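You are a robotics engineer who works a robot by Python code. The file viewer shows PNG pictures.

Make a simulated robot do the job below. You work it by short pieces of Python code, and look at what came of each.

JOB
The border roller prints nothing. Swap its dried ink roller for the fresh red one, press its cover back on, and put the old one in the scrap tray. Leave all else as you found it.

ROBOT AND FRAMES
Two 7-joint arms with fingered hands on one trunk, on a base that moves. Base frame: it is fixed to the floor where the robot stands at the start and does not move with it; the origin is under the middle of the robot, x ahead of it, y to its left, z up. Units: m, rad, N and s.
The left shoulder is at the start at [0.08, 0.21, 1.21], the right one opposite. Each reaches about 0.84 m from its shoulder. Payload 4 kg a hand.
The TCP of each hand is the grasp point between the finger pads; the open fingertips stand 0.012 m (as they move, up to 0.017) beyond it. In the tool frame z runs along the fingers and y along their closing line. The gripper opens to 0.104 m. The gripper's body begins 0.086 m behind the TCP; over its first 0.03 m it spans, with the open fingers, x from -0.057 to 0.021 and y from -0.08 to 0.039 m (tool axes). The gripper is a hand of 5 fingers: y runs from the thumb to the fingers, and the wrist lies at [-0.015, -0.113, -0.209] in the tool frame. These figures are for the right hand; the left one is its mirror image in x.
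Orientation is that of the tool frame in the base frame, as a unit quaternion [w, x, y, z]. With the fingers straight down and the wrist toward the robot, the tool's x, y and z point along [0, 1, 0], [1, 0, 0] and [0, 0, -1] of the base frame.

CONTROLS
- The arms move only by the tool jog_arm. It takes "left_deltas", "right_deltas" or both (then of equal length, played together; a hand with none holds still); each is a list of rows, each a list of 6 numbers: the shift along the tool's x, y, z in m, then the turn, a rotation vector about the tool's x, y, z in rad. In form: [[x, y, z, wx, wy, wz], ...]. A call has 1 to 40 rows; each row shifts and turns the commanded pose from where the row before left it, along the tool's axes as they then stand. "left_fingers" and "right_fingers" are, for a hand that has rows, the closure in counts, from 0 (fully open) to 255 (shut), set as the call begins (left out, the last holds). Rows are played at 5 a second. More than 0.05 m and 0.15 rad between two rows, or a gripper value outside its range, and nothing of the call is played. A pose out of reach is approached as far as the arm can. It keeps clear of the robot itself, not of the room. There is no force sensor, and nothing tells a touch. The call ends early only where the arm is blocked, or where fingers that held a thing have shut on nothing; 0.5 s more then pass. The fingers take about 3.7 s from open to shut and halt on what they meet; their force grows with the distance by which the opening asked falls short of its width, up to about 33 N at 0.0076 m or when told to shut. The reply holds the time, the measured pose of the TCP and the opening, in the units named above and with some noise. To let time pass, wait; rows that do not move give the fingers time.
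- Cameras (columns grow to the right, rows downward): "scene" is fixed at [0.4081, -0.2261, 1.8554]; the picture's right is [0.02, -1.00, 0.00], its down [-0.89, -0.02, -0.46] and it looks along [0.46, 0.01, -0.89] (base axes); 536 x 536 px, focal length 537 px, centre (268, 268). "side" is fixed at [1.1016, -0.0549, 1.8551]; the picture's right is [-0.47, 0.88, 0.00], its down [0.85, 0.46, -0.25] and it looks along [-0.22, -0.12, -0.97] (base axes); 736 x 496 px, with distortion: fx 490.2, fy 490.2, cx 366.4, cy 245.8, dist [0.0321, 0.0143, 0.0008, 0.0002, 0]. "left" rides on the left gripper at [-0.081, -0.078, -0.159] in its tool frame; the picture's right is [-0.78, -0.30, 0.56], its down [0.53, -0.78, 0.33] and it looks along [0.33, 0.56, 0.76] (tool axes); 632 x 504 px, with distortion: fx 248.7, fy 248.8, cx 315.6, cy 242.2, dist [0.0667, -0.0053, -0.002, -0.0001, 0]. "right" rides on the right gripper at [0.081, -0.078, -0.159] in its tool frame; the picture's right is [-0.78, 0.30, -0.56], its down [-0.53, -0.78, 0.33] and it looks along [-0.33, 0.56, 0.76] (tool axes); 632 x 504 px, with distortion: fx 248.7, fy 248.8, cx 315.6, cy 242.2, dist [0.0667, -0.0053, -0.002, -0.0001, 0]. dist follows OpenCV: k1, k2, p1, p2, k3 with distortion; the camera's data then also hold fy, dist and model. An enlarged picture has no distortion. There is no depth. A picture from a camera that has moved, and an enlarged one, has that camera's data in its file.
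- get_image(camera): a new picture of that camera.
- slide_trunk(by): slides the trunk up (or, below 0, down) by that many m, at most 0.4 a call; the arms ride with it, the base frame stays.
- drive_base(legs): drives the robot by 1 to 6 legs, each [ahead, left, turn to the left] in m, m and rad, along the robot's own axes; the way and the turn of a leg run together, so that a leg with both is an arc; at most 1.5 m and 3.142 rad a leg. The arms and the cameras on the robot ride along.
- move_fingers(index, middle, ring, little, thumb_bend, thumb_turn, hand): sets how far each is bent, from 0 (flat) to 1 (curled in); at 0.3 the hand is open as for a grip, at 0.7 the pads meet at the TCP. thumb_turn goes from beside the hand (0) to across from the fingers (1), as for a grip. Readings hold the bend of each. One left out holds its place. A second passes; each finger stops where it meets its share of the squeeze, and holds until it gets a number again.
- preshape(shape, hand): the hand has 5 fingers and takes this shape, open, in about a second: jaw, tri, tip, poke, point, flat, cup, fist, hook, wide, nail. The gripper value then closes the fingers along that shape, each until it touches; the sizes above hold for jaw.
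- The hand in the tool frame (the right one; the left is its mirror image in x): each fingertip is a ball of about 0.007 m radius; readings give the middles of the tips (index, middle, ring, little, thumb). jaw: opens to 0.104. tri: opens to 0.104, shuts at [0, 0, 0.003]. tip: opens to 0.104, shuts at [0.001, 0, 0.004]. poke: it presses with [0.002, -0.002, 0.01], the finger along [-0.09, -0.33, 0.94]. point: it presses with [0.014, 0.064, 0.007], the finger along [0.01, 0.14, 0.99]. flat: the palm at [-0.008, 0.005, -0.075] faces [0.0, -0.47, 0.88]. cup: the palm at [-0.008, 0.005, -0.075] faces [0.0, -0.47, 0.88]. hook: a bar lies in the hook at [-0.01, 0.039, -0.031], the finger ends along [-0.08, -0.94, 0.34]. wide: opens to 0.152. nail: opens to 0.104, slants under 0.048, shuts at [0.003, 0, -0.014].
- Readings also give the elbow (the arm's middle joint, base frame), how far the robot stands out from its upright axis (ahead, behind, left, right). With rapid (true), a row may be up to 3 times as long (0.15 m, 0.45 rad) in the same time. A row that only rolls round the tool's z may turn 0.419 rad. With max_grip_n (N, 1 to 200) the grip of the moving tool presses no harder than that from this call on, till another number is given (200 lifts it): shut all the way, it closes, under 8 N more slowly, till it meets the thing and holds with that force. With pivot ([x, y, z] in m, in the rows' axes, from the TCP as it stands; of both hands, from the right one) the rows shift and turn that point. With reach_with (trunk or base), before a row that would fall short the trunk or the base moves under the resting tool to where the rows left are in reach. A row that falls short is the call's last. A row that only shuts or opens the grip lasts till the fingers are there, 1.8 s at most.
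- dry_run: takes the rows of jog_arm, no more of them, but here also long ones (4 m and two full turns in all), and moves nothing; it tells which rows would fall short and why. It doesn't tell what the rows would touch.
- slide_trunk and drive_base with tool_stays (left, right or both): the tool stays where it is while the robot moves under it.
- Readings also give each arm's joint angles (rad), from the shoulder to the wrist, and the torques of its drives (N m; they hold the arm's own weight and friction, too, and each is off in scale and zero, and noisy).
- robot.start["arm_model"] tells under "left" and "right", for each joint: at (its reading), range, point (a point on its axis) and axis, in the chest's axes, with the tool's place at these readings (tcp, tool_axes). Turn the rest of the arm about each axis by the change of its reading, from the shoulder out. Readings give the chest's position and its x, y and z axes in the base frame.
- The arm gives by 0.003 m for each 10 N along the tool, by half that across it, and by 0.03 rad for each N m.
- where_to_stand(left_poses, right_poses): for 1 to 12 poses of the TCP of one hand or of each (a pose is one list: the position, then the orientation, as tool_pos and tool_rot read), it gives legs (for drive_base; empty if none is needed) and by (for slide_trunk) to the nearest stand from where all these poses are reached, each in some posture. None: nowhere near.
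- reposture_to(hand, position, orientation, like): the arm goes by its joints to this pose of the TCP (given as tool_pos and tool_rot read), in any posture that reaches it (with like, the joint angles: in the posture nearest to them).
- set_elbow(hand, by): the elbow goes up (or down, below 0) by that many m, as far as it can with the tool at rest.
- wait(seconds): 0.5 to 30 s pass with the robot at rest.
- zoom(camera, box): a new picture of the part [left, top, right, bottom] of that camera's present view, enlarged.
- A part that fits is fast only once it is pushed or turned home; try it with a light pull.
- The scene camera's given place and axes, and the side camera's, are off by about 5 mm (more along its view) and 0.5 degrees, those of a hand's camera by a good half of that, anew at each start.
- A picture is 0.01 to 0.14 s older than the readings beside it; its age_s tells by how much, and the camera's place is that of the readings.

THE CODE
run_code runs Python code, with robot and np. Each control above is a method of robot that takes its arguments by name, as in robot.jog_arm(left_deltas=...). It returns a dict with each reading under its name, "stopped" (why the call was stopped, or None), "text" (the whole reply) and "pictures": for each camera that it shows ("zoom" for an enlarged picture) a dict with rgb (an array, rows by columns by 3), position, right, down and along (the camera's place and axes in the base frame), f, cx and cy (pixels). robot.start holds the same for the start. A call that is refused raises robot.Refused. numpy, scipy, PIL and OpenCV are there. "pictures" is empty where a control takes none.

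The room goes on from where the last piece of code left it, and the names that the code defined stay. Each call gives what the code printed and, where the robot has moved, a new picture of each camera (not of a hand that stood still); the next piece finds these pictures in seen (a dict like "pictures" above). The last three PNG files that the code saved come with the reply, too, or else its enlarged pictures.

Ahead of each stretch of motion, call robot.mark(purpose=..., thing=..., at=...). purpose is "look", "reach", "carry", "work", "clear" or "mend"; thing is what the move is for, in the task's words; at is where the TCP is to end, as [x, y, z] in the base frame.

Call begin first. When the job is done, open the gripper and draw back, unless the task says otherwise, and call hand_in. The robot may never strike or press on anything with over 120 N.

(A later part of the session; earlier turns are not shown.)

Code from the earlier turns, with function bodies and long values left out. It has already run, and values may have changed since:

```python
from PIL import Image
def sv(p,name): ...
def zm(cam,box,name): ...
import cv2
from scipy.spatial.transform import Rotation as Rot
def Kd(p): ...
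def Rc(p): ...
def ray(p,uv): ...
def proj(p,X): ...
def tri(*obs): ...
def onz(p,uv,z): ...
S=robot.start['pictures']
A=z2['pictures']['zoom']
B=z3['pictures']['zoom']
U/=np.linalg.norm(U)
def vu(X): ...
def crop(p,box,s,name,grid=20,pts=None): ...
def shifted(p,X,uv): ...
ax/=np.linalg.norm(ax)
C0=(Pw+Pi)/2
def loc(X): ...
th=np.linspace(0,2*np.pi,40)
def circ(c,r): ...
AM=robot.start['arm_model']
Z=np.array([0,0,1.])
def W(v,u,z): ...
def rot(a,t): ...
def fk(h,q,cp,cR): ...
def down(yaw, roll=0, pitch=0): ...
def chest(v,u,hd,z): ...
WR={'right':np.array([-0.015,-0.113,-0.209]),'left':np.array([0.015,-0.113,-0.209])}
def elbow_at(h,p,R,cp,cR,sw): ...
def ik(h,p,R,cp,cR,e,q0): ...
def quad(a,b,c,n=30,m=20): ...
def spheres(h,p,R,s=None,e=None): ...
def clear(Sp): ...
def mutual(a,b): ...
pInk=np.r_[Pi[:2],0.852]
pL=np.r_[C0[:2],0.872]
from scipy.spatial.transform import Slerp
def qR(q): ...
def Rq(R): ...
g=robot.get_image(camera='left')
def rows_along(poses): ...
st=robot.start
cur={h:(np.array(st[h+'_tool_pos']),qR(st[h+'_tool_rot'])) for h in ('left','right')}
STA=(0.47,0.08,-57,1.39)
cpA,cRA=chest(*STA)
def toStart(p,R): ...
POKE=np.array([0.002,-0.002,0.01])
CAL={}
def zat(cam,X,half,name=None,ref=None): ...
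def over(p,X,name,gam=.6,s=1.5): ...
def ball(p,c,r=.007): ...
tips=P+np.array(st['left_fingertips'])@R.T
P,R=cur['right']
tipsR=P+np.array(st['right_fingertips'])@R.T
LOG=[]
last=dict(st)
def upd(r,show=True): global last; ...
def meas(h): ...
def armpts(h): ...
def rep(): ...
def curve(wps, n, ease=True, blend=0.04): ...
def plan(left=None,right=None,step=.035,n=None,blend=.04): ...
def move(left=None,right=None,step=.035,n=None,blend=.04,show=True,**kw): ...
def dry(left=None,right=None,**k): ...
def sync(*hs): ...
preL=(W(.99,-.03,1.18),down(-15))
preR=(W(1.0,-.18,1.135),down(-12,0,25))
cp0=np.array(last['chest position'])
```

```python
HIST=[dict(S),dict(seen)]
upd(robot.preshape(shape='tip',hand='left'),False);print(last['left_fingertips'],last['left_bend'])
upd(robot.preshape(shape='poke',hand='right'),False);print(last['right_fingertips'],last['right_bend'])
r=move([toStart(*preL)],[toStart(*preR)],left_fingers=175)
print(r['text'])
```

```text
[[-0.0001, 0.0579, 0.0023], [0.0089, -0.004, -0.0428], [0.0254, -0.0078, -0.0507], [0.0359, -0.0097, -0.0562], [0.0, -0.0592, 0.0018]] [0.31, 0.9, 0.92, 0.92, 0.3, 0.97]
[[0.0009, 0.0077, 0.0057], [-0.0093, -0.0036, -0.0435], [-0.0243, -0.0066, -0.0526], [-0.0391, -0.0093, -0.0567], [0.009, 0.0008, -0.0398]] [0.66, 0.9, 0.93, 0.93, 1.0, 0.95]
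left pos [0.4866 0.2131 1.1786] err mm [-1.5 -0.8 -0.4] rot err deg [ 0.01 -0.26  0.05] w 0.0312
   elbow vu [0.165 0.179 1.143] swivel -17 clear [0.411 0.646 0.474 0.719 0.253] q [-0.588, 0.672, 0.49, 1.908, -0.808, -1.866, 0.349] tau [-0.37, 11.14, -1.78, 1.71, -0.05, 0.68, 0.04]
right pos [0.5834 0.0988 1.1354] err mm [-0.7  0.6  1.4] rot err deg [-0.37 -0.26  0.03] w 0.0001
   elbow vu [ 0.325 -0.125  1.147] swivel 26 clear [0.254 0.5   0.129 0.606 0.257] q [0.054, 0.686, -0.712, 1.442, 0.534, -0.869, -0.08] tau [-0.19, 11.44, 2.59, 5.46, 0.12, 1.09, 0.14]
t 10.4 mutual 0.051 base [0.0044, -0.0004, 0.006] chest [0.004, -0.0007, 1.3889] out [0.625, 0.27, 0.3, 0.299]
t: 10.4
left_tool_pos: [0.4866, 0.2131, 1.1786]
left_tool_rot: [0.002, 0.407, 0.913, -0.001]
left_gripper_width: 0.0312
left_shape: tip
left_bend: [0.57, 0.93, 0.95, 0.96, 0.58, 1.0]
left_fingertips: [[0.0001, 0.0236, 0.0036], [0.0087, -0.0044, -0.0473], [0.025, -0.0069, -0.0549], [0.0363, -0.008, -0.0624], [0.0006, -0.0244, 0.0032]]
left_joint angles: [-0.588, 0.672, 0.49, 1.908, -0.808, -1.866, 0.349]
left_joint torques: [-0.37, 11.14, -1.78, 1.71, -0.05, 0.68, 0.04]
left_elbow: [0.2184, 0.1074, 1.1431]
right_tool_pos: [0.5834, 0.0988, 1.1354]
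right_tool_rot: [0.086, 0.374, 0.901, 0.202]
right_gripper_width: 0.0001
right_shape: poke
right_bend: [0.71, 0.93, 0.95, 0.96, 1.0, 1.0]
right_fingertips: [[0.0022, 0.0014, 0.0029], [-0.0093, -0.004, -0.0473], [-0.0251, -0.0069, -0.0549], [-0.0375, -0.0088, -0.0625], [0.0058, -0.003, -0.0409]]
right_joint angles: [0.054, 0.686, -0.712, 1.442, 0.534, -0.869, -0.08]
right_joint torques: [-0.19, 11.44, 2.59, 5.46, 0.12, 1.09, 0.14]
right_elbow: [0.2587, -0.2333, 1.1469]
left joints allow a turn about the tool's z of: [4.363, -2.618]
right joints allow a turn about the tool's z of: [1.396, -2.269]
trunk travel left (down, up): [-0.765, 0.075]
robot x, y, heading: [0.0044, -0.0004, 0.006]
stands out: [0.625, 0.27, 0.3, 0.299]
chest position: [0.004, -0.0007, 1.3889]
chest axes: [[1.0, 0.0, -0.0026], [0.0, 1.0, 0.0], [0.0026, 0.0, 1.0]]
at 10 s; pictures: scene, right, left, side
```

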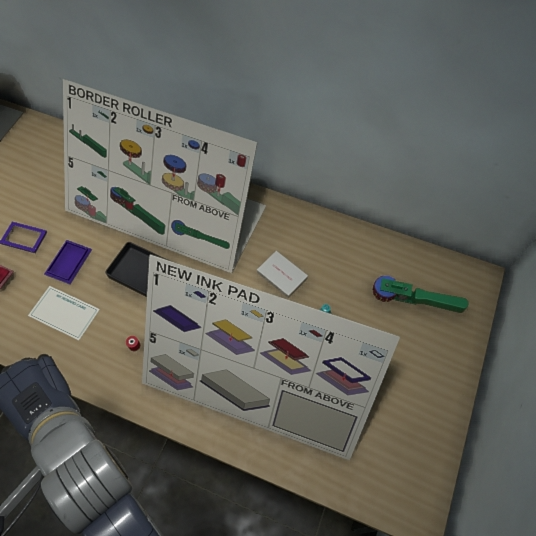

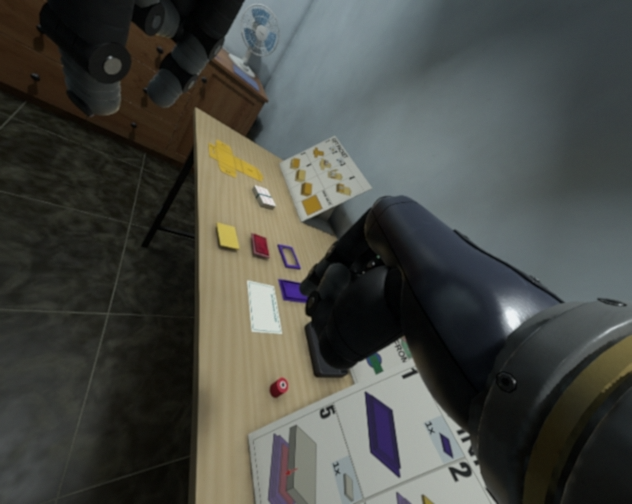

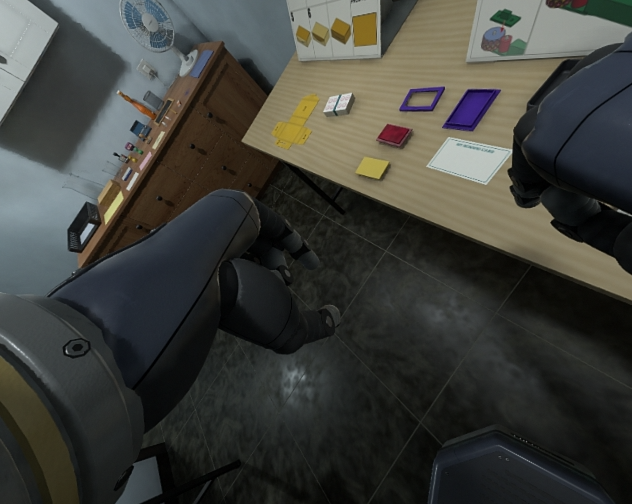

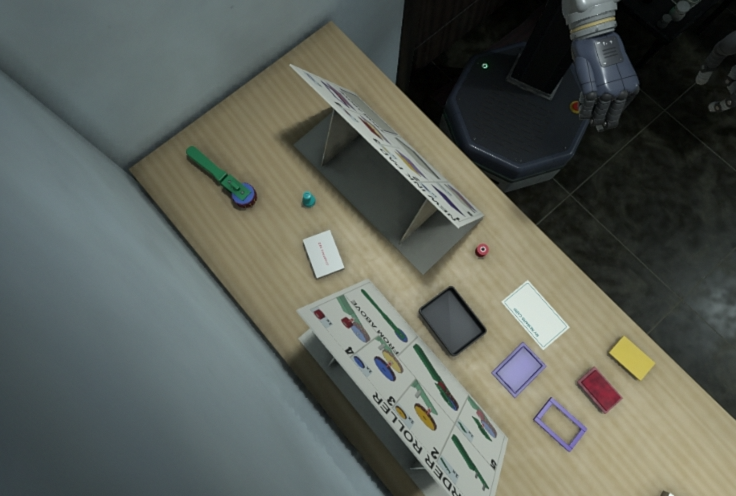

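```python
HIST.append(dict(seen))
def chestnow(): return np.array(last['chest position']),np.array(last['chest axes']).T
cp,cR=chestnow()
q0=np.array(last['left_joint angles']);print(fk('left',q0,cp,cR)[0],meas('left')[0])
SRn=spheres('right',*meas('right'),*armpts('right')[:2])
q=q0.copy();QS={}
for sw in range(-10,101,10):
    s,e,w,d=elbow_at('left',*cur['left'],cp,cR,np.radians(sw));q,er=ik('left',*cur['left'],cp,cR,e,q);QS[sw]=q.copy()
    if sw>=60:
        dev=[];mu=[]
        for t in np.linspace(0,1,11):
            p,R,P,_=fk('left',q0+(q-q0)*t,cp,cR);dev.append(p-cur['left'][0]);mu.append(mutual(spheres('left',p,R,P[1],P[3]),SRn))
        print(sw,q.round(2),e,dev[5],min(mu))
# simulate minimum-norm tracking to predict elbow drift
def track(h,q,poses,cp,cR):
    q=np.array(q,float);out=[]
    for p,R in poses:
        for it in range(6):
            pp,RR,P,Ax=fk(h,q,cp,cR);err=np.r_[p-pp,Rot.from_matrix(R@RR.T).as_rotvec()]
            J=np.r_[np.cross(Ax,pp-P).T,Ax.T];q+=J.T@np.linalg.solve(J@J.T+1e-5*np.eye(6),err)
        s,e,w=P[1],P[3],P[5];n=(w-s)/np.linalg.norm(w-s);dn=-Z+n*n[2];dn/=np.linalg.norm(dn);o=np.cross(n,dn)*(1 if h=='left' else -1)
        out.append((q.copy(),np.degrees(np.arctan2((e-s)@o,(e-s)@dn)),spheres(h,pp,RR,s,e),e))
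    return out
r1=LOG[0]
for h in ('left','right'):
    o=track(h,r1[h+'_joint angles'],curve([(np.array(r1[h+'_tool_pos']),qR(r1[h+'_tool_rot'])),cur[h]],30),cp,cR);print(h,o[-1][:2],last[h+'_joint angles'])
for sw in (60,70,80,90):
    o=track('left',QS[sw],curve([preL,(pL+[0,0,.08],down(-12)),(pL,down(-12)),(pInk,down(-20))],30),cpA,cRA)
    print(sw,o[-1][:2],np.min([clear(x[2]) for x in o],axis=0))
```

```text
[0.4857 0.2143 1.1783] [0.4866 0.2131 1.1786]
60 [ 0.68  1.15 -1.25  1.89  0.53 -2.04  1.49] [0.2801 0.3969 1.2608] [ 0.0636 -0.0748  0.1238] 0.051312264609604266
70 [ 0.72  1.29 -1.36  1.89  0.68 -1.96  1.62] [0.2839 0.4154 1.3011] [ 0.0701 -0.098   0.1538] 0.051312264609604266
80 [ 0.74  1.43 -1.47  1.89  0.82 -1.86  1.73] [0.2862 0.4266 1.3441] [ 0.073  -0.1237  0.185 ] 0.051312264609604266
90 [ 0.75  1.57 -1.57  1.89  0.95 -1.75  1.82] [0.287  0.4304 1.3883] [ 0.0717 -0.1521  0.2161] 0.051312264609604266
100 [ 0.74  1.71 -1.68  1.89  1.06 -1.63  1.89] [0.2864 0.4266 1.4326] [ 0.0652 -0.1835  0.2458] 0.051312264609604266
left (array([-0.2119,  0.6233,  0.0195,  1.8926, -0.5771, -2.0165,  0.5389]), np.float64(-0.7302809468879989)) [-0.588, 0.672, 0.49, 1.908, -0.808, -1.866, 0.349]
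right (array([ 0.0678,  0.6963, -0.7306,  1.4315,  0.5521, -0.8648, -0.0772]), np.float64(26.422066940164232)) [0.054, 0.686, -0.712, 1.442, 0.534, -0.869, -0.08]
60 (array([ 0.2057,  0.7999, -1.5224,  0.8448,  0.2029, -1.1278,  1.7409]), np.float64(66.06893947414414)) [0.0355 0.1479 0.0896 0.1122 0.08  ]
70 (array([ 0.2035,  0.8663, -1.6688,  0.8448,  0.3196, -1.1107,  1.8122]), np.float64(75.35492149913452)) [0.0398 0.1528 0.0896 0.1122 0.08  ]
80 (array([ 0.19  ,  0.9294, -1.803 ,  0.8448,  0.4318, -1.0872,  1.8791]), np.float64(84.30324362292578)) [0.0398 0.1639 0.0896 0.1122 0.08  ]
90 (array([ 0.168 ,  0.9887, -1.9284,  0.8448,  0.54  , -1.0583,  1.9415]), np.float64(92.97105506740822)) [0.0398 0.1761 0.0896 0.1122 0.08  ]
at 10 s; pictures: none, as the robot has not moved
```

```python
preL=(W(1.005,-.025,1.16),down(-15));tg=toStart(*preL)
s,e,w,d=elbow_at('left',*tg,cp,cR,np.radians(68));q,er=ik('left',*tg,cp,cR,e,QS[70]);print(q,er)
print([ (mutual(spheres('left',*fk('left',q0+(q-q0)*t,cp,cR)[:2]),SRn).round(3),np.linalg.norm(fk('left',q0+(q-q0)*t,cp,cR)[0]-tg[0]).round(3)) for t in np.linspace(0,1,7)])
try:
    r=robot.reposture_to(hand='left',position=tg[0].tolist(),orientation=Rq(tg[1]),like=q.tolist());cur['left']=tg;upd(r);print(r['text'][:200])
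except robot.Refused as ex: print('refused',ex)
```

```text
[ 0.76    1.2279 -1.3871  1.863   0.61   -1.8986  1.5613] 7.003220603686602e-05
[(np.float64(0.051), np.float64(0.026)), (np.float64(0.099), np.float64(0.107)), (np.float64(0.122), np.float64(0.173)), (np.float64(0.127), np.float64(0.201)), (np.float64(0.111), np.float64(0.18)), (np.float64(0.081), np.float64(0.112)), (np.float64(0.049), np.float64(0.0))]
left pos [0.4966 0.2262 1.1598] err mm [-0.7 -0.5  0.8] rot err deg [-0.1   0.05  0.01] w 0.0312
   elbow vu [0.101 0.493 1.302] swivel 72 clear [0.396 0.633 0.522 0.714 0.388] q [0.773, 1.281, -1.433, 1.871, 0.663, -1.868, 1.611] tau [-0.28, 12.94, 4.67, 0.01, -0.42, -0.05, 0.15]
right pos [0.5845 0.1005 1.1356] err mm [0.4 2.3 1.6] rot err deg [-0.21 -0.17 -0.1 ] w 0.0001
   elbow vu [ 0.325 -0.127  1.15 ] swivel 26 clear [0.254 0.5   0.13  0.606 0.26 ] q [0.054, 0.684, -0.712, 1.442, 0.532, -0.867, -0.082] tau [-0.27, 11.53, 2.62, 5.38, 0.14, 1.2, 0.14]
t 14.6 mutual 0.046 base [0.0044, -0.0004, 0.006] chest [0.0036, -0.0001, 1.391] out [0.625, 0.27, 0.497, 0.298]
t: 14.6
left_tool_pos: [0.4966, 0.2262, 1.1598]
left_tool_rot: [0.0, 0.407, 0.914, 0.001]
left_gripper_width: 0.0312
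left_shape: tip
left_bend: [0.57, 0.93, 0.95, 0.96, 0.58, 1.0]
left_fingertips: [[0
at 15 s; pictures: scene, left, side
```

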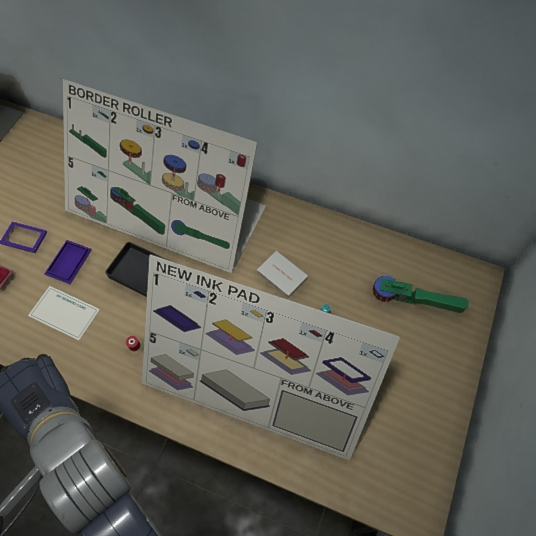

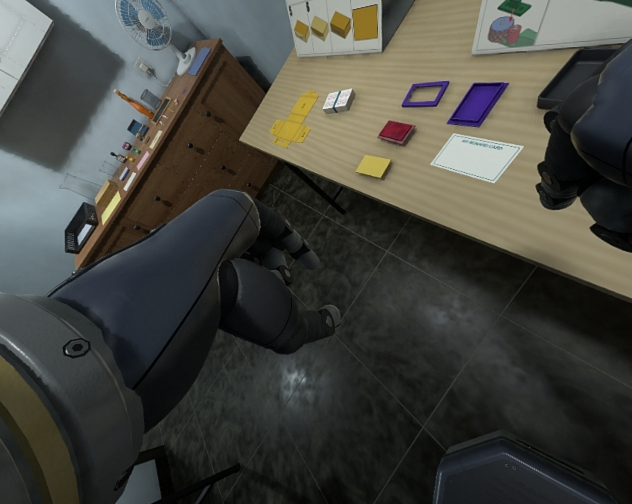

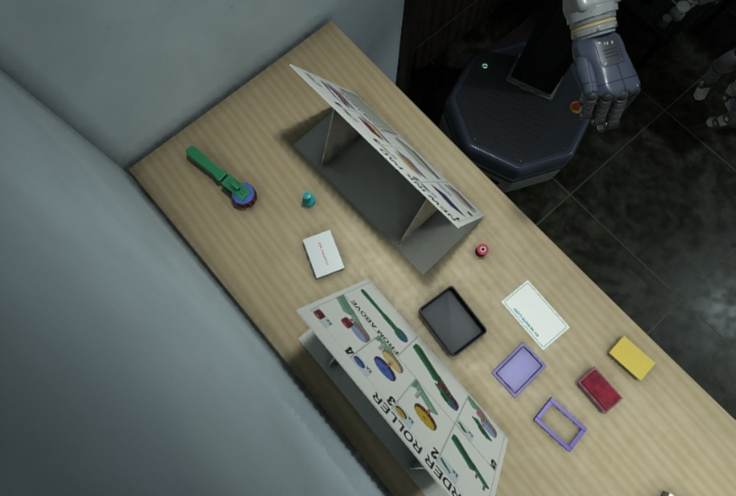

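```python
HIST.append(dict(seen))
def leg_to(v,u,hd):
    cp,cR=chestnow();h0=np.arctan2(cR[1,0],cR[0,0]);d=rot(Z,-h0)@(W(v,u,cp[2])-cp);t=np.radians(hd)-h0
    M=np.array([[np.sin(t),-(1-np.cos(t))],[1-np.cos(t),np.sin(t)]])/t if abs(t)>1e-4 else np.eye(2)
    return np.r_[np.linalg.solve(M,d[:2]),t]
def simleg(leg):
    cp,cR=chestnow();h0=np.arctan2(cR[1,0],cR[0,0])
    for f in np.linspace(0.001,1,9):
        t=leg[2]*f;M=np.array([[np.sin(t),-(1-np.cos(t))],[1-np.cos(t),np.sin(t)]])/t
        d=rot(Z,h0)@np.r_[M@(leg[:2]*f),0];o=[]
        for h in ('left','right'):
            Sp=np.r_[spheres(h,*meas(h),*armpts(h)[:2]),[np.r_[meas(h)[0],.025]]];Sp[:,:3]=(Sp[:,:3]-cp)@rot(Z,t).T+cp+d;o.append(clear(Sp)[:4].round(3))
        print(round(f,2),vu(cp+d)[:2],*o)
leg=leg_to(*STA[:3]);print(leg);simleg(leg)
r=robot.drive_base(legs=[(leg*.78).tolist()]);upd(r,False);sync();rep();print(vu(chestnow()[0]),r['text'][:100])
```

```text
[ 0.4717  0.1443 -0.9948]
0.0 [0.0038 0.0015] [0.373 0.6   0.522 0.713] [0.235 0.478 0.13  0.605]
0.13 [0.0545 0.0363] [0.29  0.517 0.555 0.631] [0.159 0.405 0.148 0.524]
0.25 [0.1092 0.0646] [0.204 0.437 0.558 0.552] [0.092 0.336 0.156 0.448]
0.38 [0.167  0.0859] [0.119 0.36  0.52  0.462] [0.035 0.273 0.145 0.378]
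0.5 [0.2269 0.0999] [0.055 0.288 0.472 0.376] [0.031 0.227 0.129 0.314]
0.63 [0.2882 0.1063] [0.057 0.221 0.416 0.298] [0.073 0.213 0.11  0.259]
0.75 [0.3497 0.1051] [0.102 0.175 0.353 0.228] [0.116 0.238 0.088 0.213]
0.88 [0.4106 0.0963] [0.152 0.175 0.283 0.167] [0.122 0.294 0.063 0.172]
1.0 [0.47 0.08] [0.191 0.191 0.208 0.116] [0.134 0.367 0.036 0.141]
left pos [ 0.8843 -0.2221  1.1612] err mm [0. 0. 0.] rot err deg [0. 0. 0.] w 0.0312
   elbow vu [0.781 0.384 1.3  ] swivel 72 clear [0.175 0.198 0.333 0.214 0.389] q [0.773, 1.281, -1.431, 1.874, 0.665, -1.869, 1.613] tau [-1.23, 11.91, 4.23, 0.05, -0.55, 0.13, -0.03]
right pos [ 0.8566 -0.3743  1.136 ] err mm [0. 0. 0.] rot err deg [0. 0. 0.] w 0.0001
   elbow vu [ 0.506 -0.216  1.144] swivel 26 clear [0.116 0.293 0.079 0.207 0.254] q [0.054, 0.682, -0.714, 1.443, 0.531, -0.869, -0.08] tau [-0.37, 11.82, 2.9, 5.24, 0.23, 1.26, 0.05]
t 17.6 mutual 0.049 base [0.3746, -0.0375, -0.781] chest [0.3752, -0.0357, 1.391] out [0.622, 0.27, 0.497, 0.299]
[0.3629 0.1017 1.391 ] t: 17.6
left_tool_pos: [0.8843, -0.2221, 1.1612]
left_tool_rot: [0.002, 0.723, 0.691, 0.0]
left_grip
at 18 s; pictures: scene, right, left, side
```

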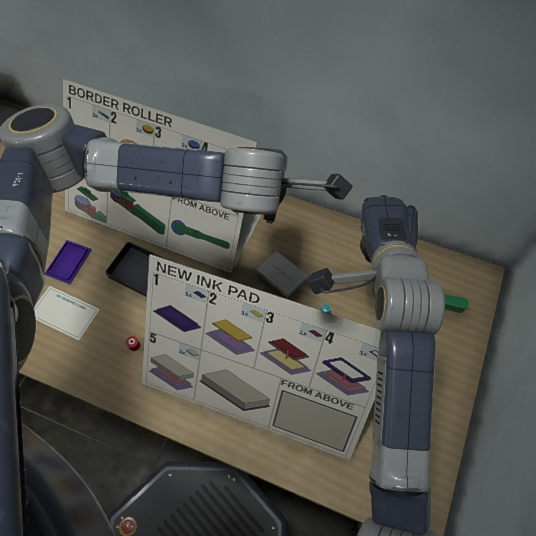

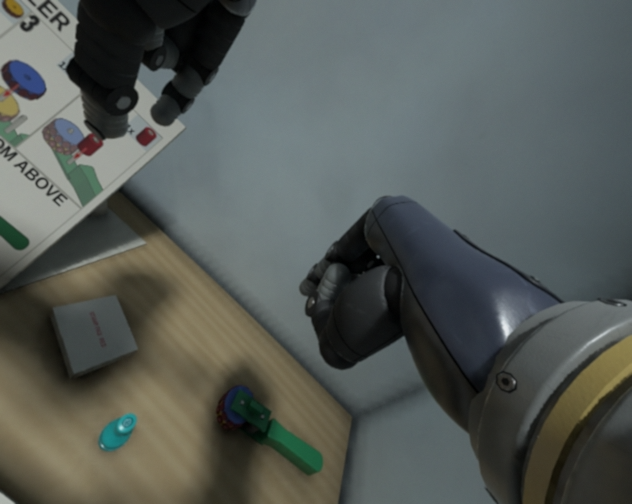

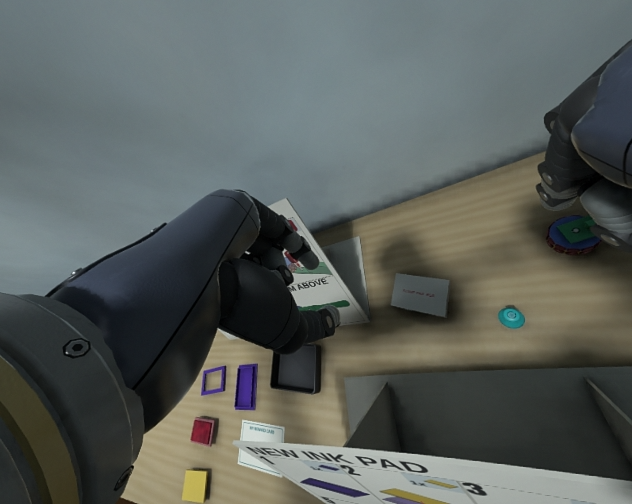

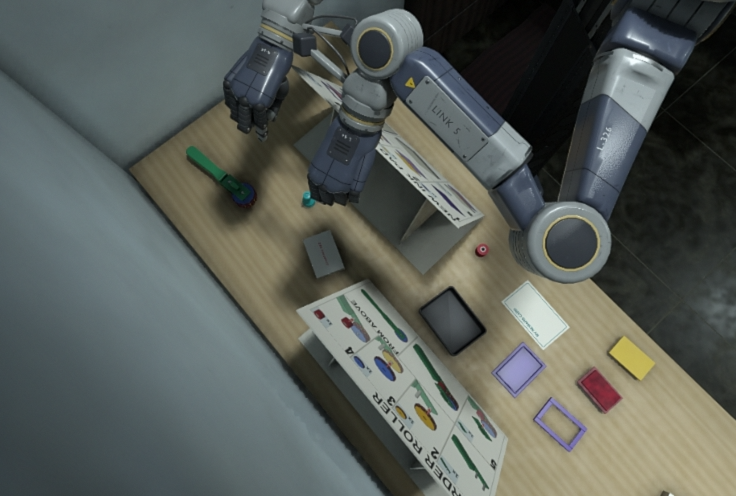

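```python
HIST.append(dict(seen))
V1={h:zat(h,C0,53) for h in ('left','right')}
def spheres(h,p,R,s=None,e=None):
    sx=1 if h=='right' else -1
    L=[]
    def add(x,y,z,r):L.append(np.r_[p+R@np.array([sx*x,y,z]),r])
    add(-.015,-.113,-.209,.05);add(-.015,-.09,-.18,.04);add(-.015,-.07,-.153,.036);add(.085,-.084,-.168,.024);add(.045,-.08,-.165,.016)
    for x in (-.036,0.002):
        add(x,-.035,-.12,.024);add(x,-.005,-.1,.023);add(x,.02,-.075,.022)
    if s is not None:
        w=p+R@WR[h]
        for t in np.linspace(0,1,9): L.append(np.r_[e+(w-e)*t,.06 if t==0 else .042]);L.append(np.r_[s+(e-s)*t,.05])
    return np.array(L)
leg=leg_to(0.47,0.085,-56.5);print(leg)
r=robot.drive_base(legs=[leg.tolist()]);upd(r,False);sync();rep();print(vu(chestnow()[0]),r['text'][:100])
V2={h:zat(h,C0,53) for h in ('left','right')}
def cover_pts(C,a,n=8):
    a=np.array(a);p=np.cross(a,Z) if a.ndim==1 else None
    M=np.c_[a,p,Z] if a.ndim==1 else a
    L=[]
    def rect(l,w,z):
        for t in np.linspace(-1,1,n): L.extend([[l*t,w,z],[l*t,-w,z],[l,w*t,z],[-l,w*t,z]])
    rect(.032,.014,0);rect(.011,.004,.012)
    for s in (-1,1): L.extend(circ([s*.0193,0,0],.0037)[::3].tolist())
    return C+np.array(L)@M.T
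for h,n in (('left','a.png'),('right','b.png')): over(V2[h],cover_pts(C0,ax),n)
```

```text
[ 0.1015  0.0384 -0.2054]
left pos [ 0.9307 -0.3807  1.1587] err mm [0. 0. 0.] rot err deg [0. 0. 0.] w 0.0312
   elbow vu [0.939 0.276 1.3  ] swivel 72 clear [0.201 0.187 0.217 0.117 0.382] q [0.775, 1.281, -1.431, 1.876, 0.665, -1.871, 1.613] tau [0.05, 12.52, 4.63, 0.29, -0.51, -0.01, 0.05]
right pos [ 0.8736 -0.523   1.1354] err mm [0. 0. 0.] rot err deg [0. 0. 0.] w 0.0001
   elbow vu [ 0.543 -0.254  1.148] swivel 25 clear [0.143 0.383 0.041 0.147 0.258] q [0.054, 0.682, -0.712, 1.447, 0.531, -0.871, -0.079] tau [0.28, 10.79, 2.21, 5.75, 0.04, 1.09, 0.15]
t 19.4 mutual 0.068 base [0.4703, -0.0896, -0.992] chest [0.4728, -0.0935, 1.3907] out [0.625, 0.27, 0.497, 0.298]
[0.4748 0.0828 1.3907] t: 19.4
left_tool_pos: [0.9307, -0.3807, 1.1587]
left_tool_rot: [0.0, 0.791, 0.612, -0.001]
left_gri
at 19 s; pictures: scene, right, left, side, a.png, b.png
```

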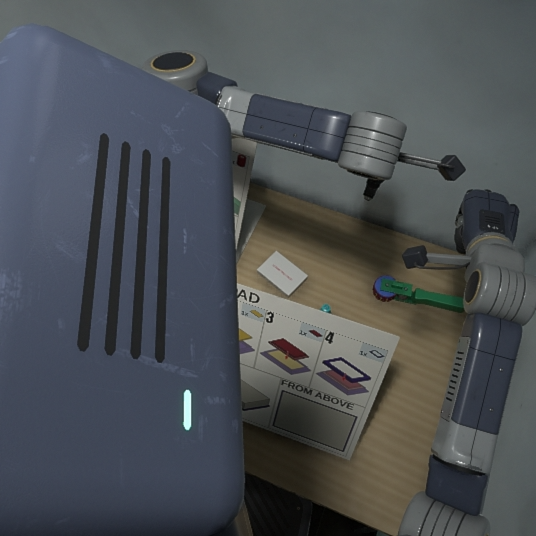

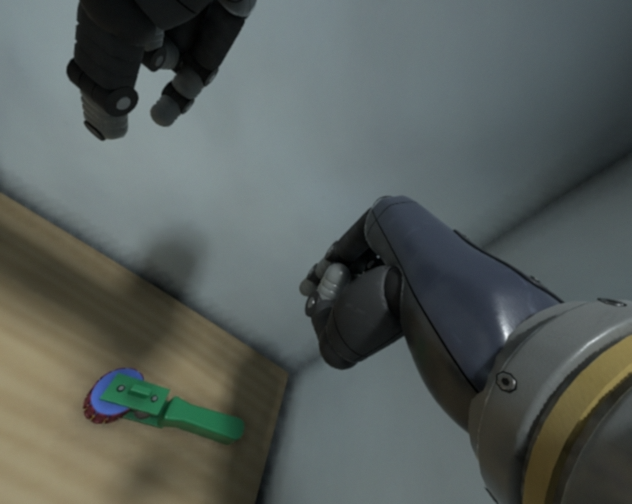

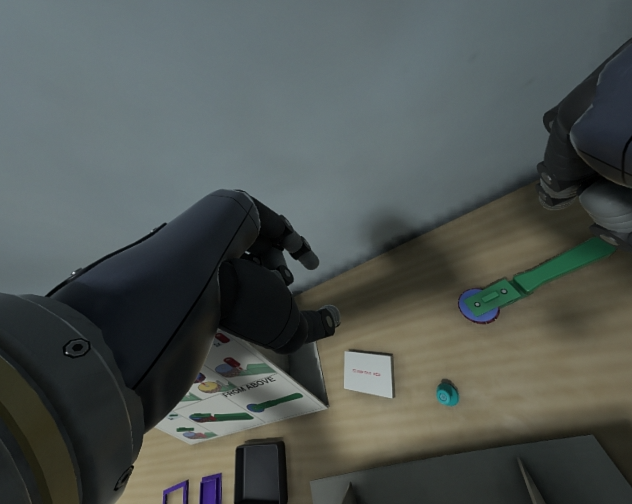

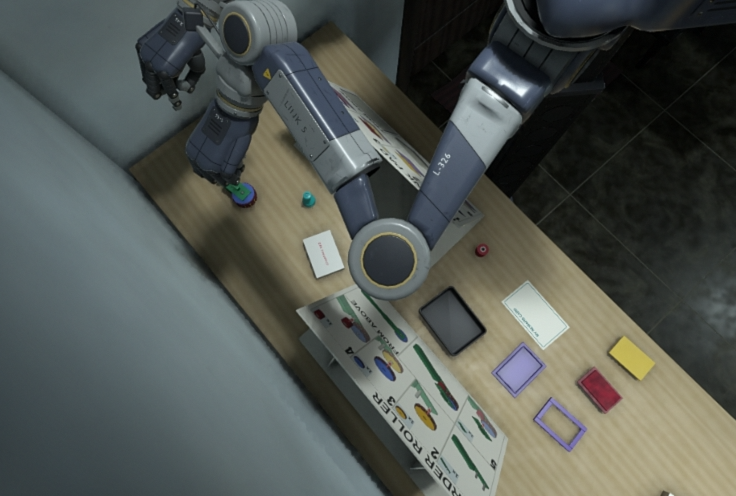

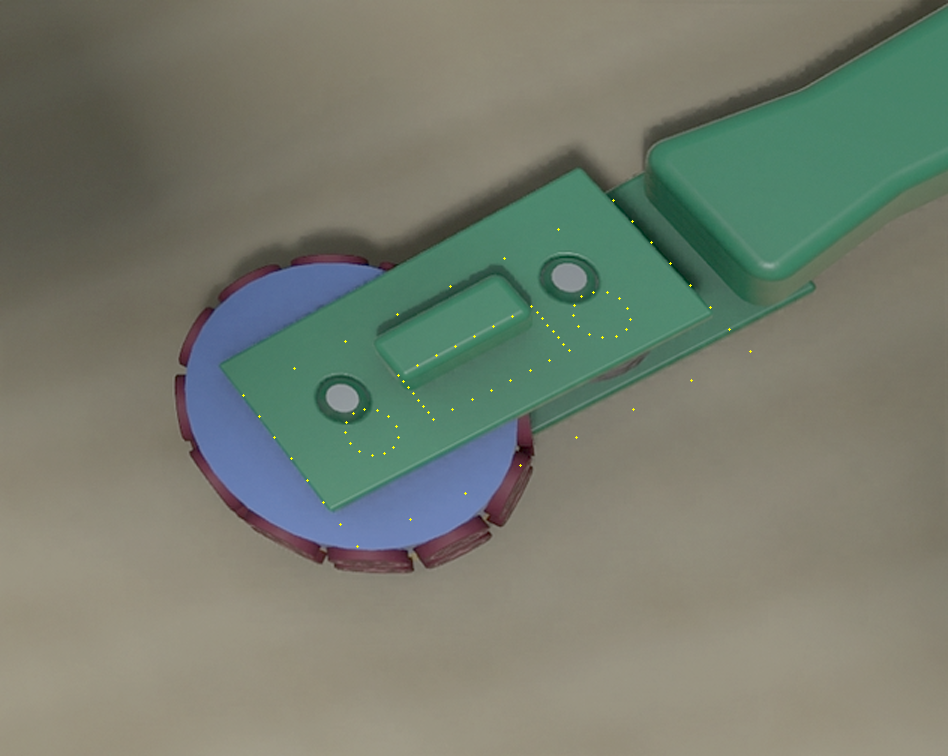

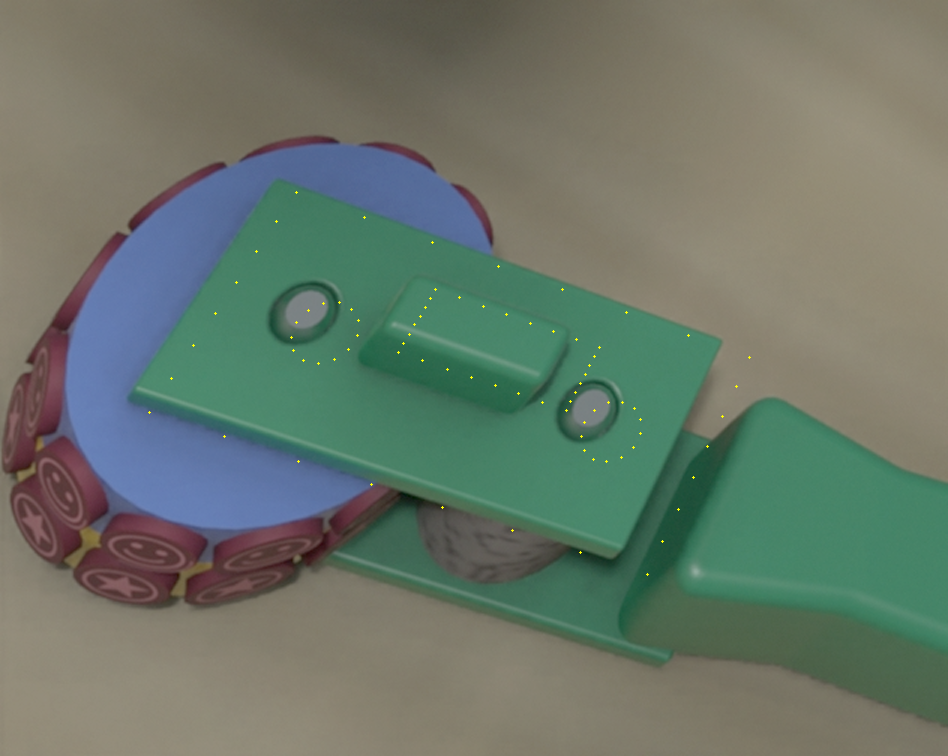

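```python
HIST.append(dict(seen))
f=lambda x,y:((x+.5)/1.5-.5,(y+.5)/1.5-.5)
a1,e1_=tri((V2['left'],f(342.5,397.5)),(V2['right'],f(307,310)));a2,e2_=tri((V2['left'],f(569.5,277)),(V2['right'],f(591,408.5)))
print(a1,a2,e1_,e2_,np.linalg.norm(a1-a2),np.degrees(np.arctan2(-(a1-a2)[0],(a1-a2)[1])))
C1=(a1+a2)/2
def sim(left=None,right=None,**k):
    C,rows=plan(left,right,**k);cp,cR=chestnow();O={}
    n=len(next(iter(C.values())))
    for h in ('left','right'):
        O[h]=track(h,last[h+'_joint angles'],C.get(h,[cur[h]]*n),cp,cR)
        Q=np.array([x[0] for x in O[h]]);rg=np.array(AM[h]['range'])
        print(h,'n',n-1,'clear',np.min([clear(x[2]) for x in O[h]],axis=0).round(3),'sw',round(O[h][-1][1]),'q',Q[-1].round(2),'margin',np.minimum(Q-rg[:,0],rg[:,1]-Q).min(0).round(2))
    print('mutual',np.round([mutual(a[2],b[2]) for a,b in zip(O['left'],O['right'])],3))
RRh=down(-10,0,35);pRh=C1-ax*.064+[0,0,-.007]-RRh@POKE
wl=[(C1+[0,0,.075],down(-12))];wr=[(pRh+[0,0,.14],down(-10,0,25)),(pRh+[0,0,.035],RRh)]
sim(wl,wr);sim(wl+[(C1+[0,0,.012],down(-12)),(C1-ax*.0193+[0,0,-.008],down(-12))],wr+[(pRh,RRh)])
```

```text
[ 0.9019 -0.4657  0.8392] [ 0.8943 -0.5058  0.8369] [0.0014 0.0014] [0.0015 0.0015] 0.04087291664168563 -10.768595229653172
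left n 11 clear [0.055 0.149 0.104 0.11  0.136] sw 73 q [ 0.3   0.94 -1.65  1.07  0.37 -1.35  1.86] margin [1.11 0.89 0.9  0.7  2.2  0.14 1.14]
right n 11 clear [0.034 0.348 0.041 0.132 0.095] sw 12 q [-0.26  0.61 -0.27  0.37  2.27 -0.48 -2.28] margin [1.61 1.48 1.71 0.34 0.59 1.14 0.72]
mutual [0.068 0.068 0.068 0.067 0.062 0.058 0.054 0.056 0.058 0.051 0.047 0.046]
left n 13 clear [0.05  0.148 0.085 0.107 0.053] sw 77 q [ 0.04  0.86 -1.6   0.62  0.38 -1.09  1.9 ] margin [1.11 0.89 0.9  0.59 2.2  0.14 1.1 ]
right n 13 clear [0.031 0.33  0.041 0.132 0.067] sw 6 q [-0.34  0.75 -0.06  0.    2.4  -0.65 -2.59] margin [ 1.52  1.26  1.69 -0.32  0.38  1.14  0.27]
mutual [ 0.068  0.067  0.066  0.059  0.051  0.042  0.033  0.027  0.028  0.029  0.024  0.02   0.012 -0.015]
at 19 s; pictures: none, as the robot has not moved
```

```python
a1,e1_=tri((V2['left'],f(342.5,397.5)),(V2['right'],f(307,310)),(A,(107.3,218.2)),(B,(456.7,327.4)));a2,e2_=tri((V2['left'],f(569.5,277)),(V2['right'],f(591,408.5)),(A,(198.6,237.5)),(B,(388.7,270.8)))
print(a1,a2,e1_,e2_)
print(onz(V2['left'],f(456,337),.859),onz(V2['right'],f(449,359),.859))
C1=np.array([0.890,-0.482,0.859])
RRh=down(-10,0,35);pRh=C1-ax*.064+[0,0,-.007]-RRh@POKE
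wl=[(C1+[0,0,.085],down(-12))];wr=[(pRh+[0,0,.15],down(-10,0,25)),(pRh+[0,0,.045],RRh)]
sim(wl,wr);sim(wl+[(C1+[0,0,.012],down(-12)),(C1-ax*.0193+[0,0,-.008],down(-12))],wr+[(pRh,RRh)])
```

```text
[ 0.8944 -0.4642  0.8609] [ 0.8866 -0.5021  0.8602] [0.0044 0.0024 0.005  0.0046] [0.0047 0.0028 0.0051 0.0048]
[ 0.8949 -0.4854  0.859 ] [ 0.8911 -0.4804  0.859 ]
left n 10 clear [0.062 0.15  0.104 0.117 0.167] sw 72 q [ 0.34  0.98 -1.64  1.18  0.38 -1.45  1.85] margin [1.11 0.89 0.92 0.7  2.2  0.14 1.15]
right n 10 clear [0.023 0.356 0.041 0.14  0.126] sw 20 q [-0.1   0.52 -0.51  0.66  2.11 -0.37 -1.97] margin [1.75 1.48 1.68 0.63 0.75 1.14 1.03]
mutual [0.068 0.068 0.068 0.067 0.062 0.057 0.058 0.061 0.052 0.048 0.046]
left n 13 clear [0.042 0.15  0.085 0.116 0.074] sw 75 q [ 0.11  0.88 -1.62  0.76  0.36 -1.18  1.91] margin [1.11 0.89 0.9  0.7  2.2  0.14 1.09]
right n 13 clear [0.021 0.348 0.041 0.14  0.081] sw 12 q [-0.27  0.61 -0.25  0.32  2.34 -0.52 -2.37] margin [1.6  1.48 1.69 0.28 0.53 1.14 0.63]
mutual [0.068 0.067 0.066 0.059 0.051 0.043 0.034 0.033 0.034 0.028 0.025 0.02  0.012 0.008]
at 19 s; pictures: none, as the robot has not moved
```

```python
wr=[(pRh+[0,0,.13]-.006*U,down(-10,0,24)),(pRh+[0,0,.035],RRh)]
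wl=[(C1+[0,0,.07],down(-12))]
sim(wl,wr,step=.028)
dry(wl+[(C1+[0,0,.012],down(-12))],wr+[(pRh-[0,0,.008],RRh)])
r=move(wl,wr,step=.028,left_fingers=195)
print(last['left_fingertips'],last['right_fingertips'])
V3={h:zat(h,C1,70) for h in ('left','right')};M3=dict(last)
for h,n in (('left','a.png'),('right','b.png')): over(V3[h],cover_pts(C1,ax),n)
```

```text
left n 12 clear [0.054 0.149 0.104 0.117 0.152] sw 72 q [ 0.32  0.96 -1.65  1.14  0.37 -1.41  1.87] margin [1.11 0.89 0.91 0.7  2.2  0.14 1.14]
right n 12 clear [0.023 0.354 0.041 0.138 0.116] sw 17 q [-0.15  0.53 -0.44  0.6   2.15 -0.4  -2.06] margin [1.72 1.48 1.72 0.56 0.71 1.14 0.94]
mutual [0.068 0.068 0.068 0.067 0.064 0.059 0.055 0.051 0.055 0.057 0.05  0.046 0.044]
12 every row is in reach
left 
mutual 0.036475311027108534
left [0.0405 0.2137 0.1042 0.1175 0.094 ]
right [0.0233 0.3461 0.0531 0.1384 0.0725]
left pos [ 0.8895 -0.4808  0.9304] err mm [-0.5  1.2  1.4] rot err deg [0.25 0.06 0.18] w 0.0222
   elbow vu [0.894 0.16  1.218] swivel 71 clear [0.055 0.16  0.105 0.12  0.153] q [0.339, 0.948, -1.641, 1.161, 0.36, -1.419, 1.85] tau [-0.88, 14.34, 3.48, 1.52, -0.44, -0.11, 0.02]
right pos [ 0.8714 -0.546   0.8977] err mm [-1.  -0.1  1.4] rot err deg [-0.    0.28 -0.05] w 0.0001
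   elbow vu [ 0.531 -0.196  1.119] swivel 14 clear [0.053 0.356 0.052 0.153 0.117] q [-0.183, 0.518, -0.347, 0.611, 2.049, -0.407, -2.018] tau [-0.01, 11.88, 1.09, 6.11, 0.65, -0.67, 0.04]
t 22.9 mutual 0.045 base [0.4701, -0.0893, -0.992] chest [0.4704, -0.093, 1.3911] out [0.64, 0.27, 0.38, 0.285]
[[0.0004, 0.0187, 0.0036], [0.0087, -0.0044, -0.0473], [0.0248, -0.0075, -0.0562], [0.0363, -0.008, -0.0624], [0.0002, -0.0196, 0.0031]] [[0.0022, 0.0014, 0.0029], [-0.0093, -0.004, -0.0473], [-0.0251, -0.0069, -0.0549], [-0.0375, -0.0088, -0.0625], [0.0058, -0.003, -0.0409]]
at 23 s; pictures: scene, right, left, side, a.png, b.png
```

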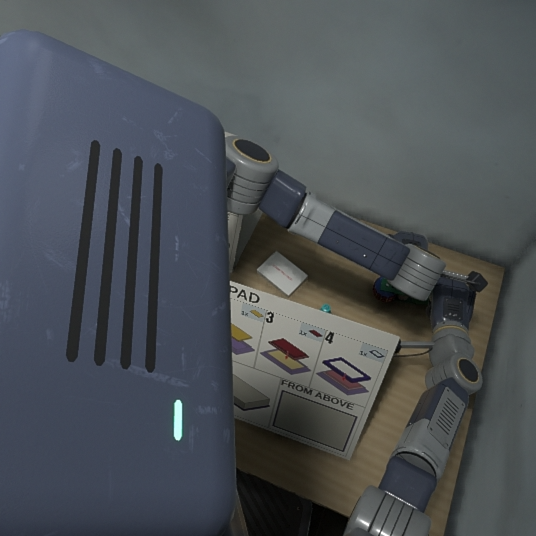

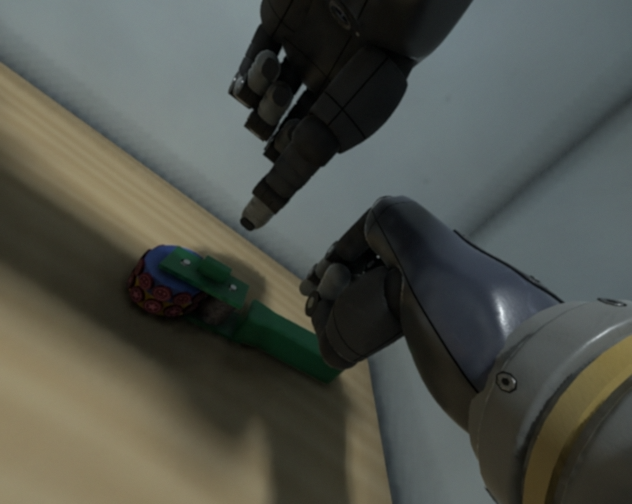

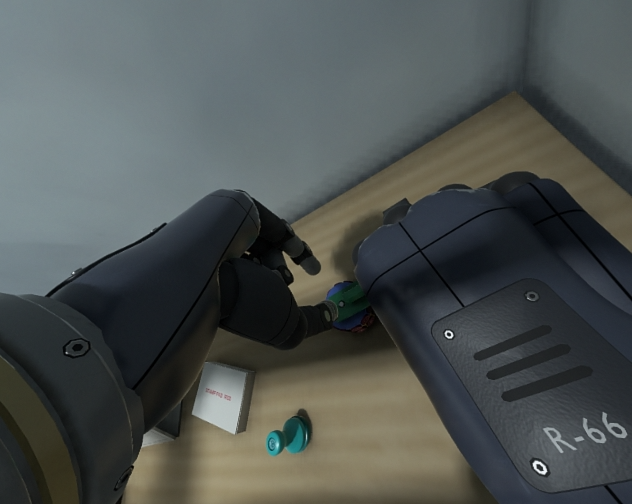

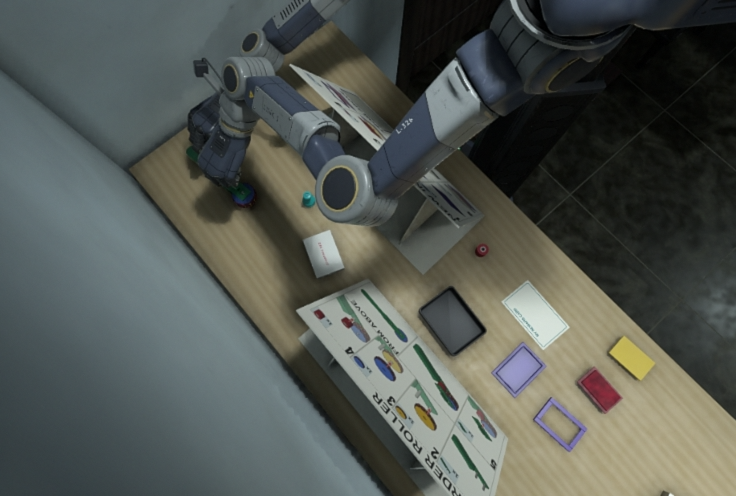

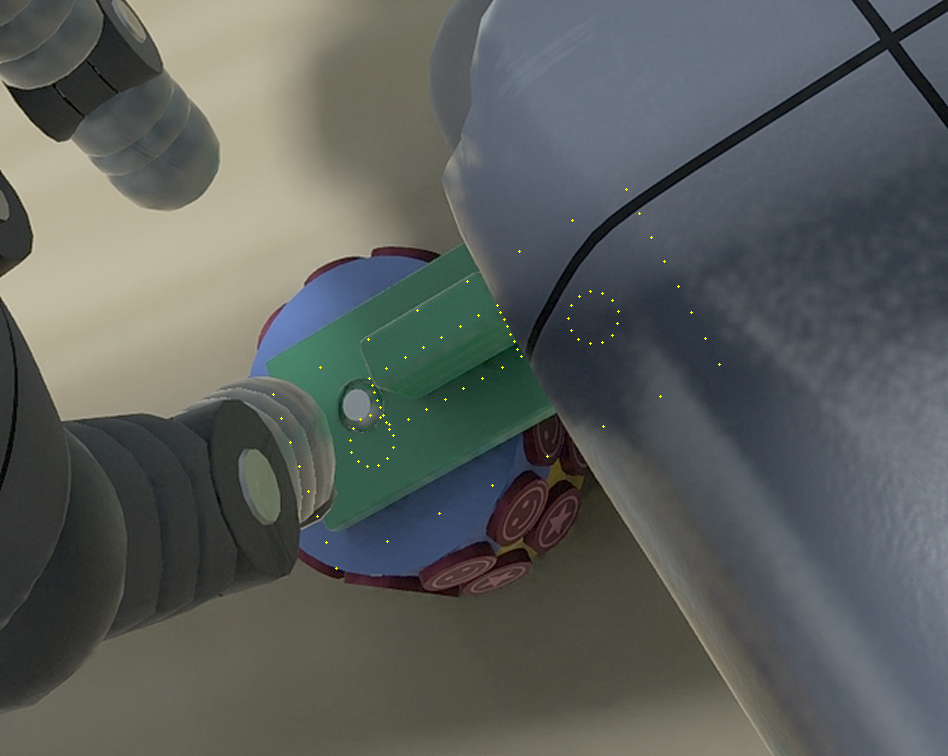

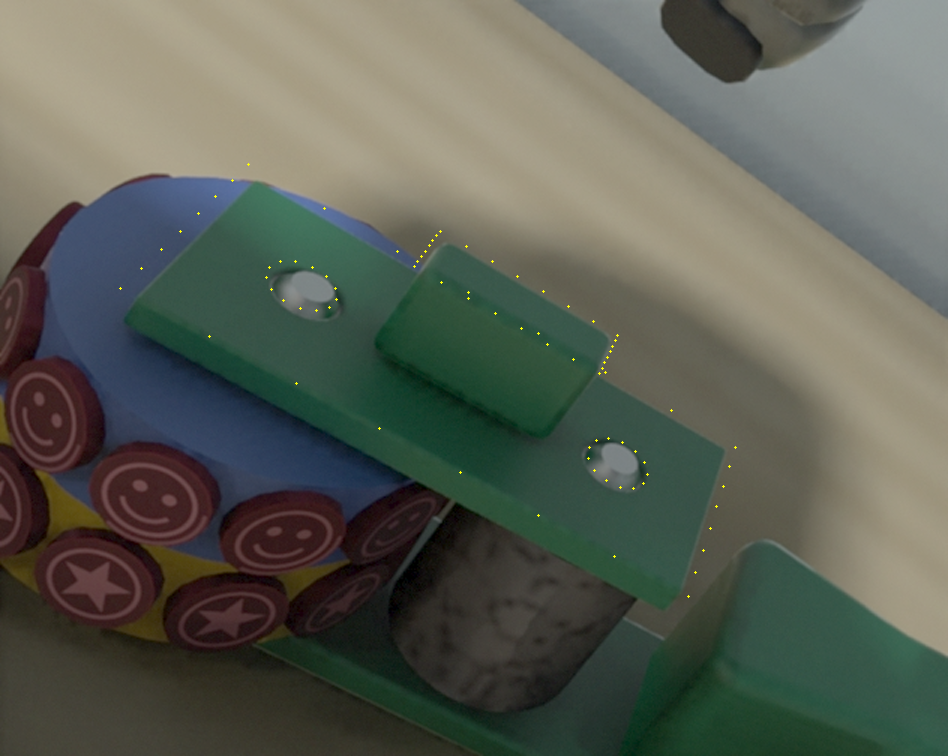

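```python
HIST.append(dict(seen))
for r in LOG:
    for h in ('left','right'):
        if h in r['pictures']:
            p=r['pictures'][h];P=np.array(r[h+'_tool_pos']);R=qR(r[h+'_tool_rot'])
            print(r['t'],h,(R.T@(p['position']-P)*1e3).round(1),(R.T@p['along']).round(4),(R.T@p['right']).round(4))
for H in HIST:
    if 'left' in H and 'right' in H:
        l,rr=H['left'],H['right'];print((Rc(l).T@(rr['position']-l['position'])*1e3).round(1),np.degrees(Rot.from_matrix(Rc(l).T@Rc(rr)).as_rotvec()).round(2))
print(V3['left']['position'],seen['left']['position'],LOG[-1]['pictures'].keys())
P,R=meas('left');tipsL=P+np.array(last['left_fingertips'])@R.T
V3['rf']=zat('right',tipsL[4],53);V3['lf']=zat('left',P,53)
over(V3['rf'],np.r_[ball(V3['rf'],tipsL[0]),ball(V3['rf'],tipsL[4],.008)],'a.png');over(V3['lf'],np.r_[ball(V3['lf'],tipsL[0]),ball(V3['lf'],tipsL[4],.008)],'b.png')
im=np.hstack([V1['left']['rgb'],V1['right']['rgb']]);Image.fromarray(np.clip(255*(im/255.)**.6,0,255).astype(np.uint8)).save('c.png')
```

```text
[182.8   1.7 -77.3] [  0.05  41.4  -66.13]
[183.4   0.  -74.8] [ -0.09  41.31 -66.2 ]
[68.4 88.4 33. ] [ 27.51  38.57 -67.47]
[63.4 92.8 11. ] [ 27.57  38.7  -67.67]
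[66.1 91.5  9.5] [ 27.47  38.73 -67.67]
[64.4 93.2 10.5] [ 27.42  38.64 -67.59]
[ 16.6 147.4  64.8] [ 37.96  38.07 -65.78]
[ 0.7956 -0.5434  1.09  ] [ 0.7956 -0.5434  1.09  ] dict_keys([])
at 23 s; pictures: a.png, b.png, c.png
```

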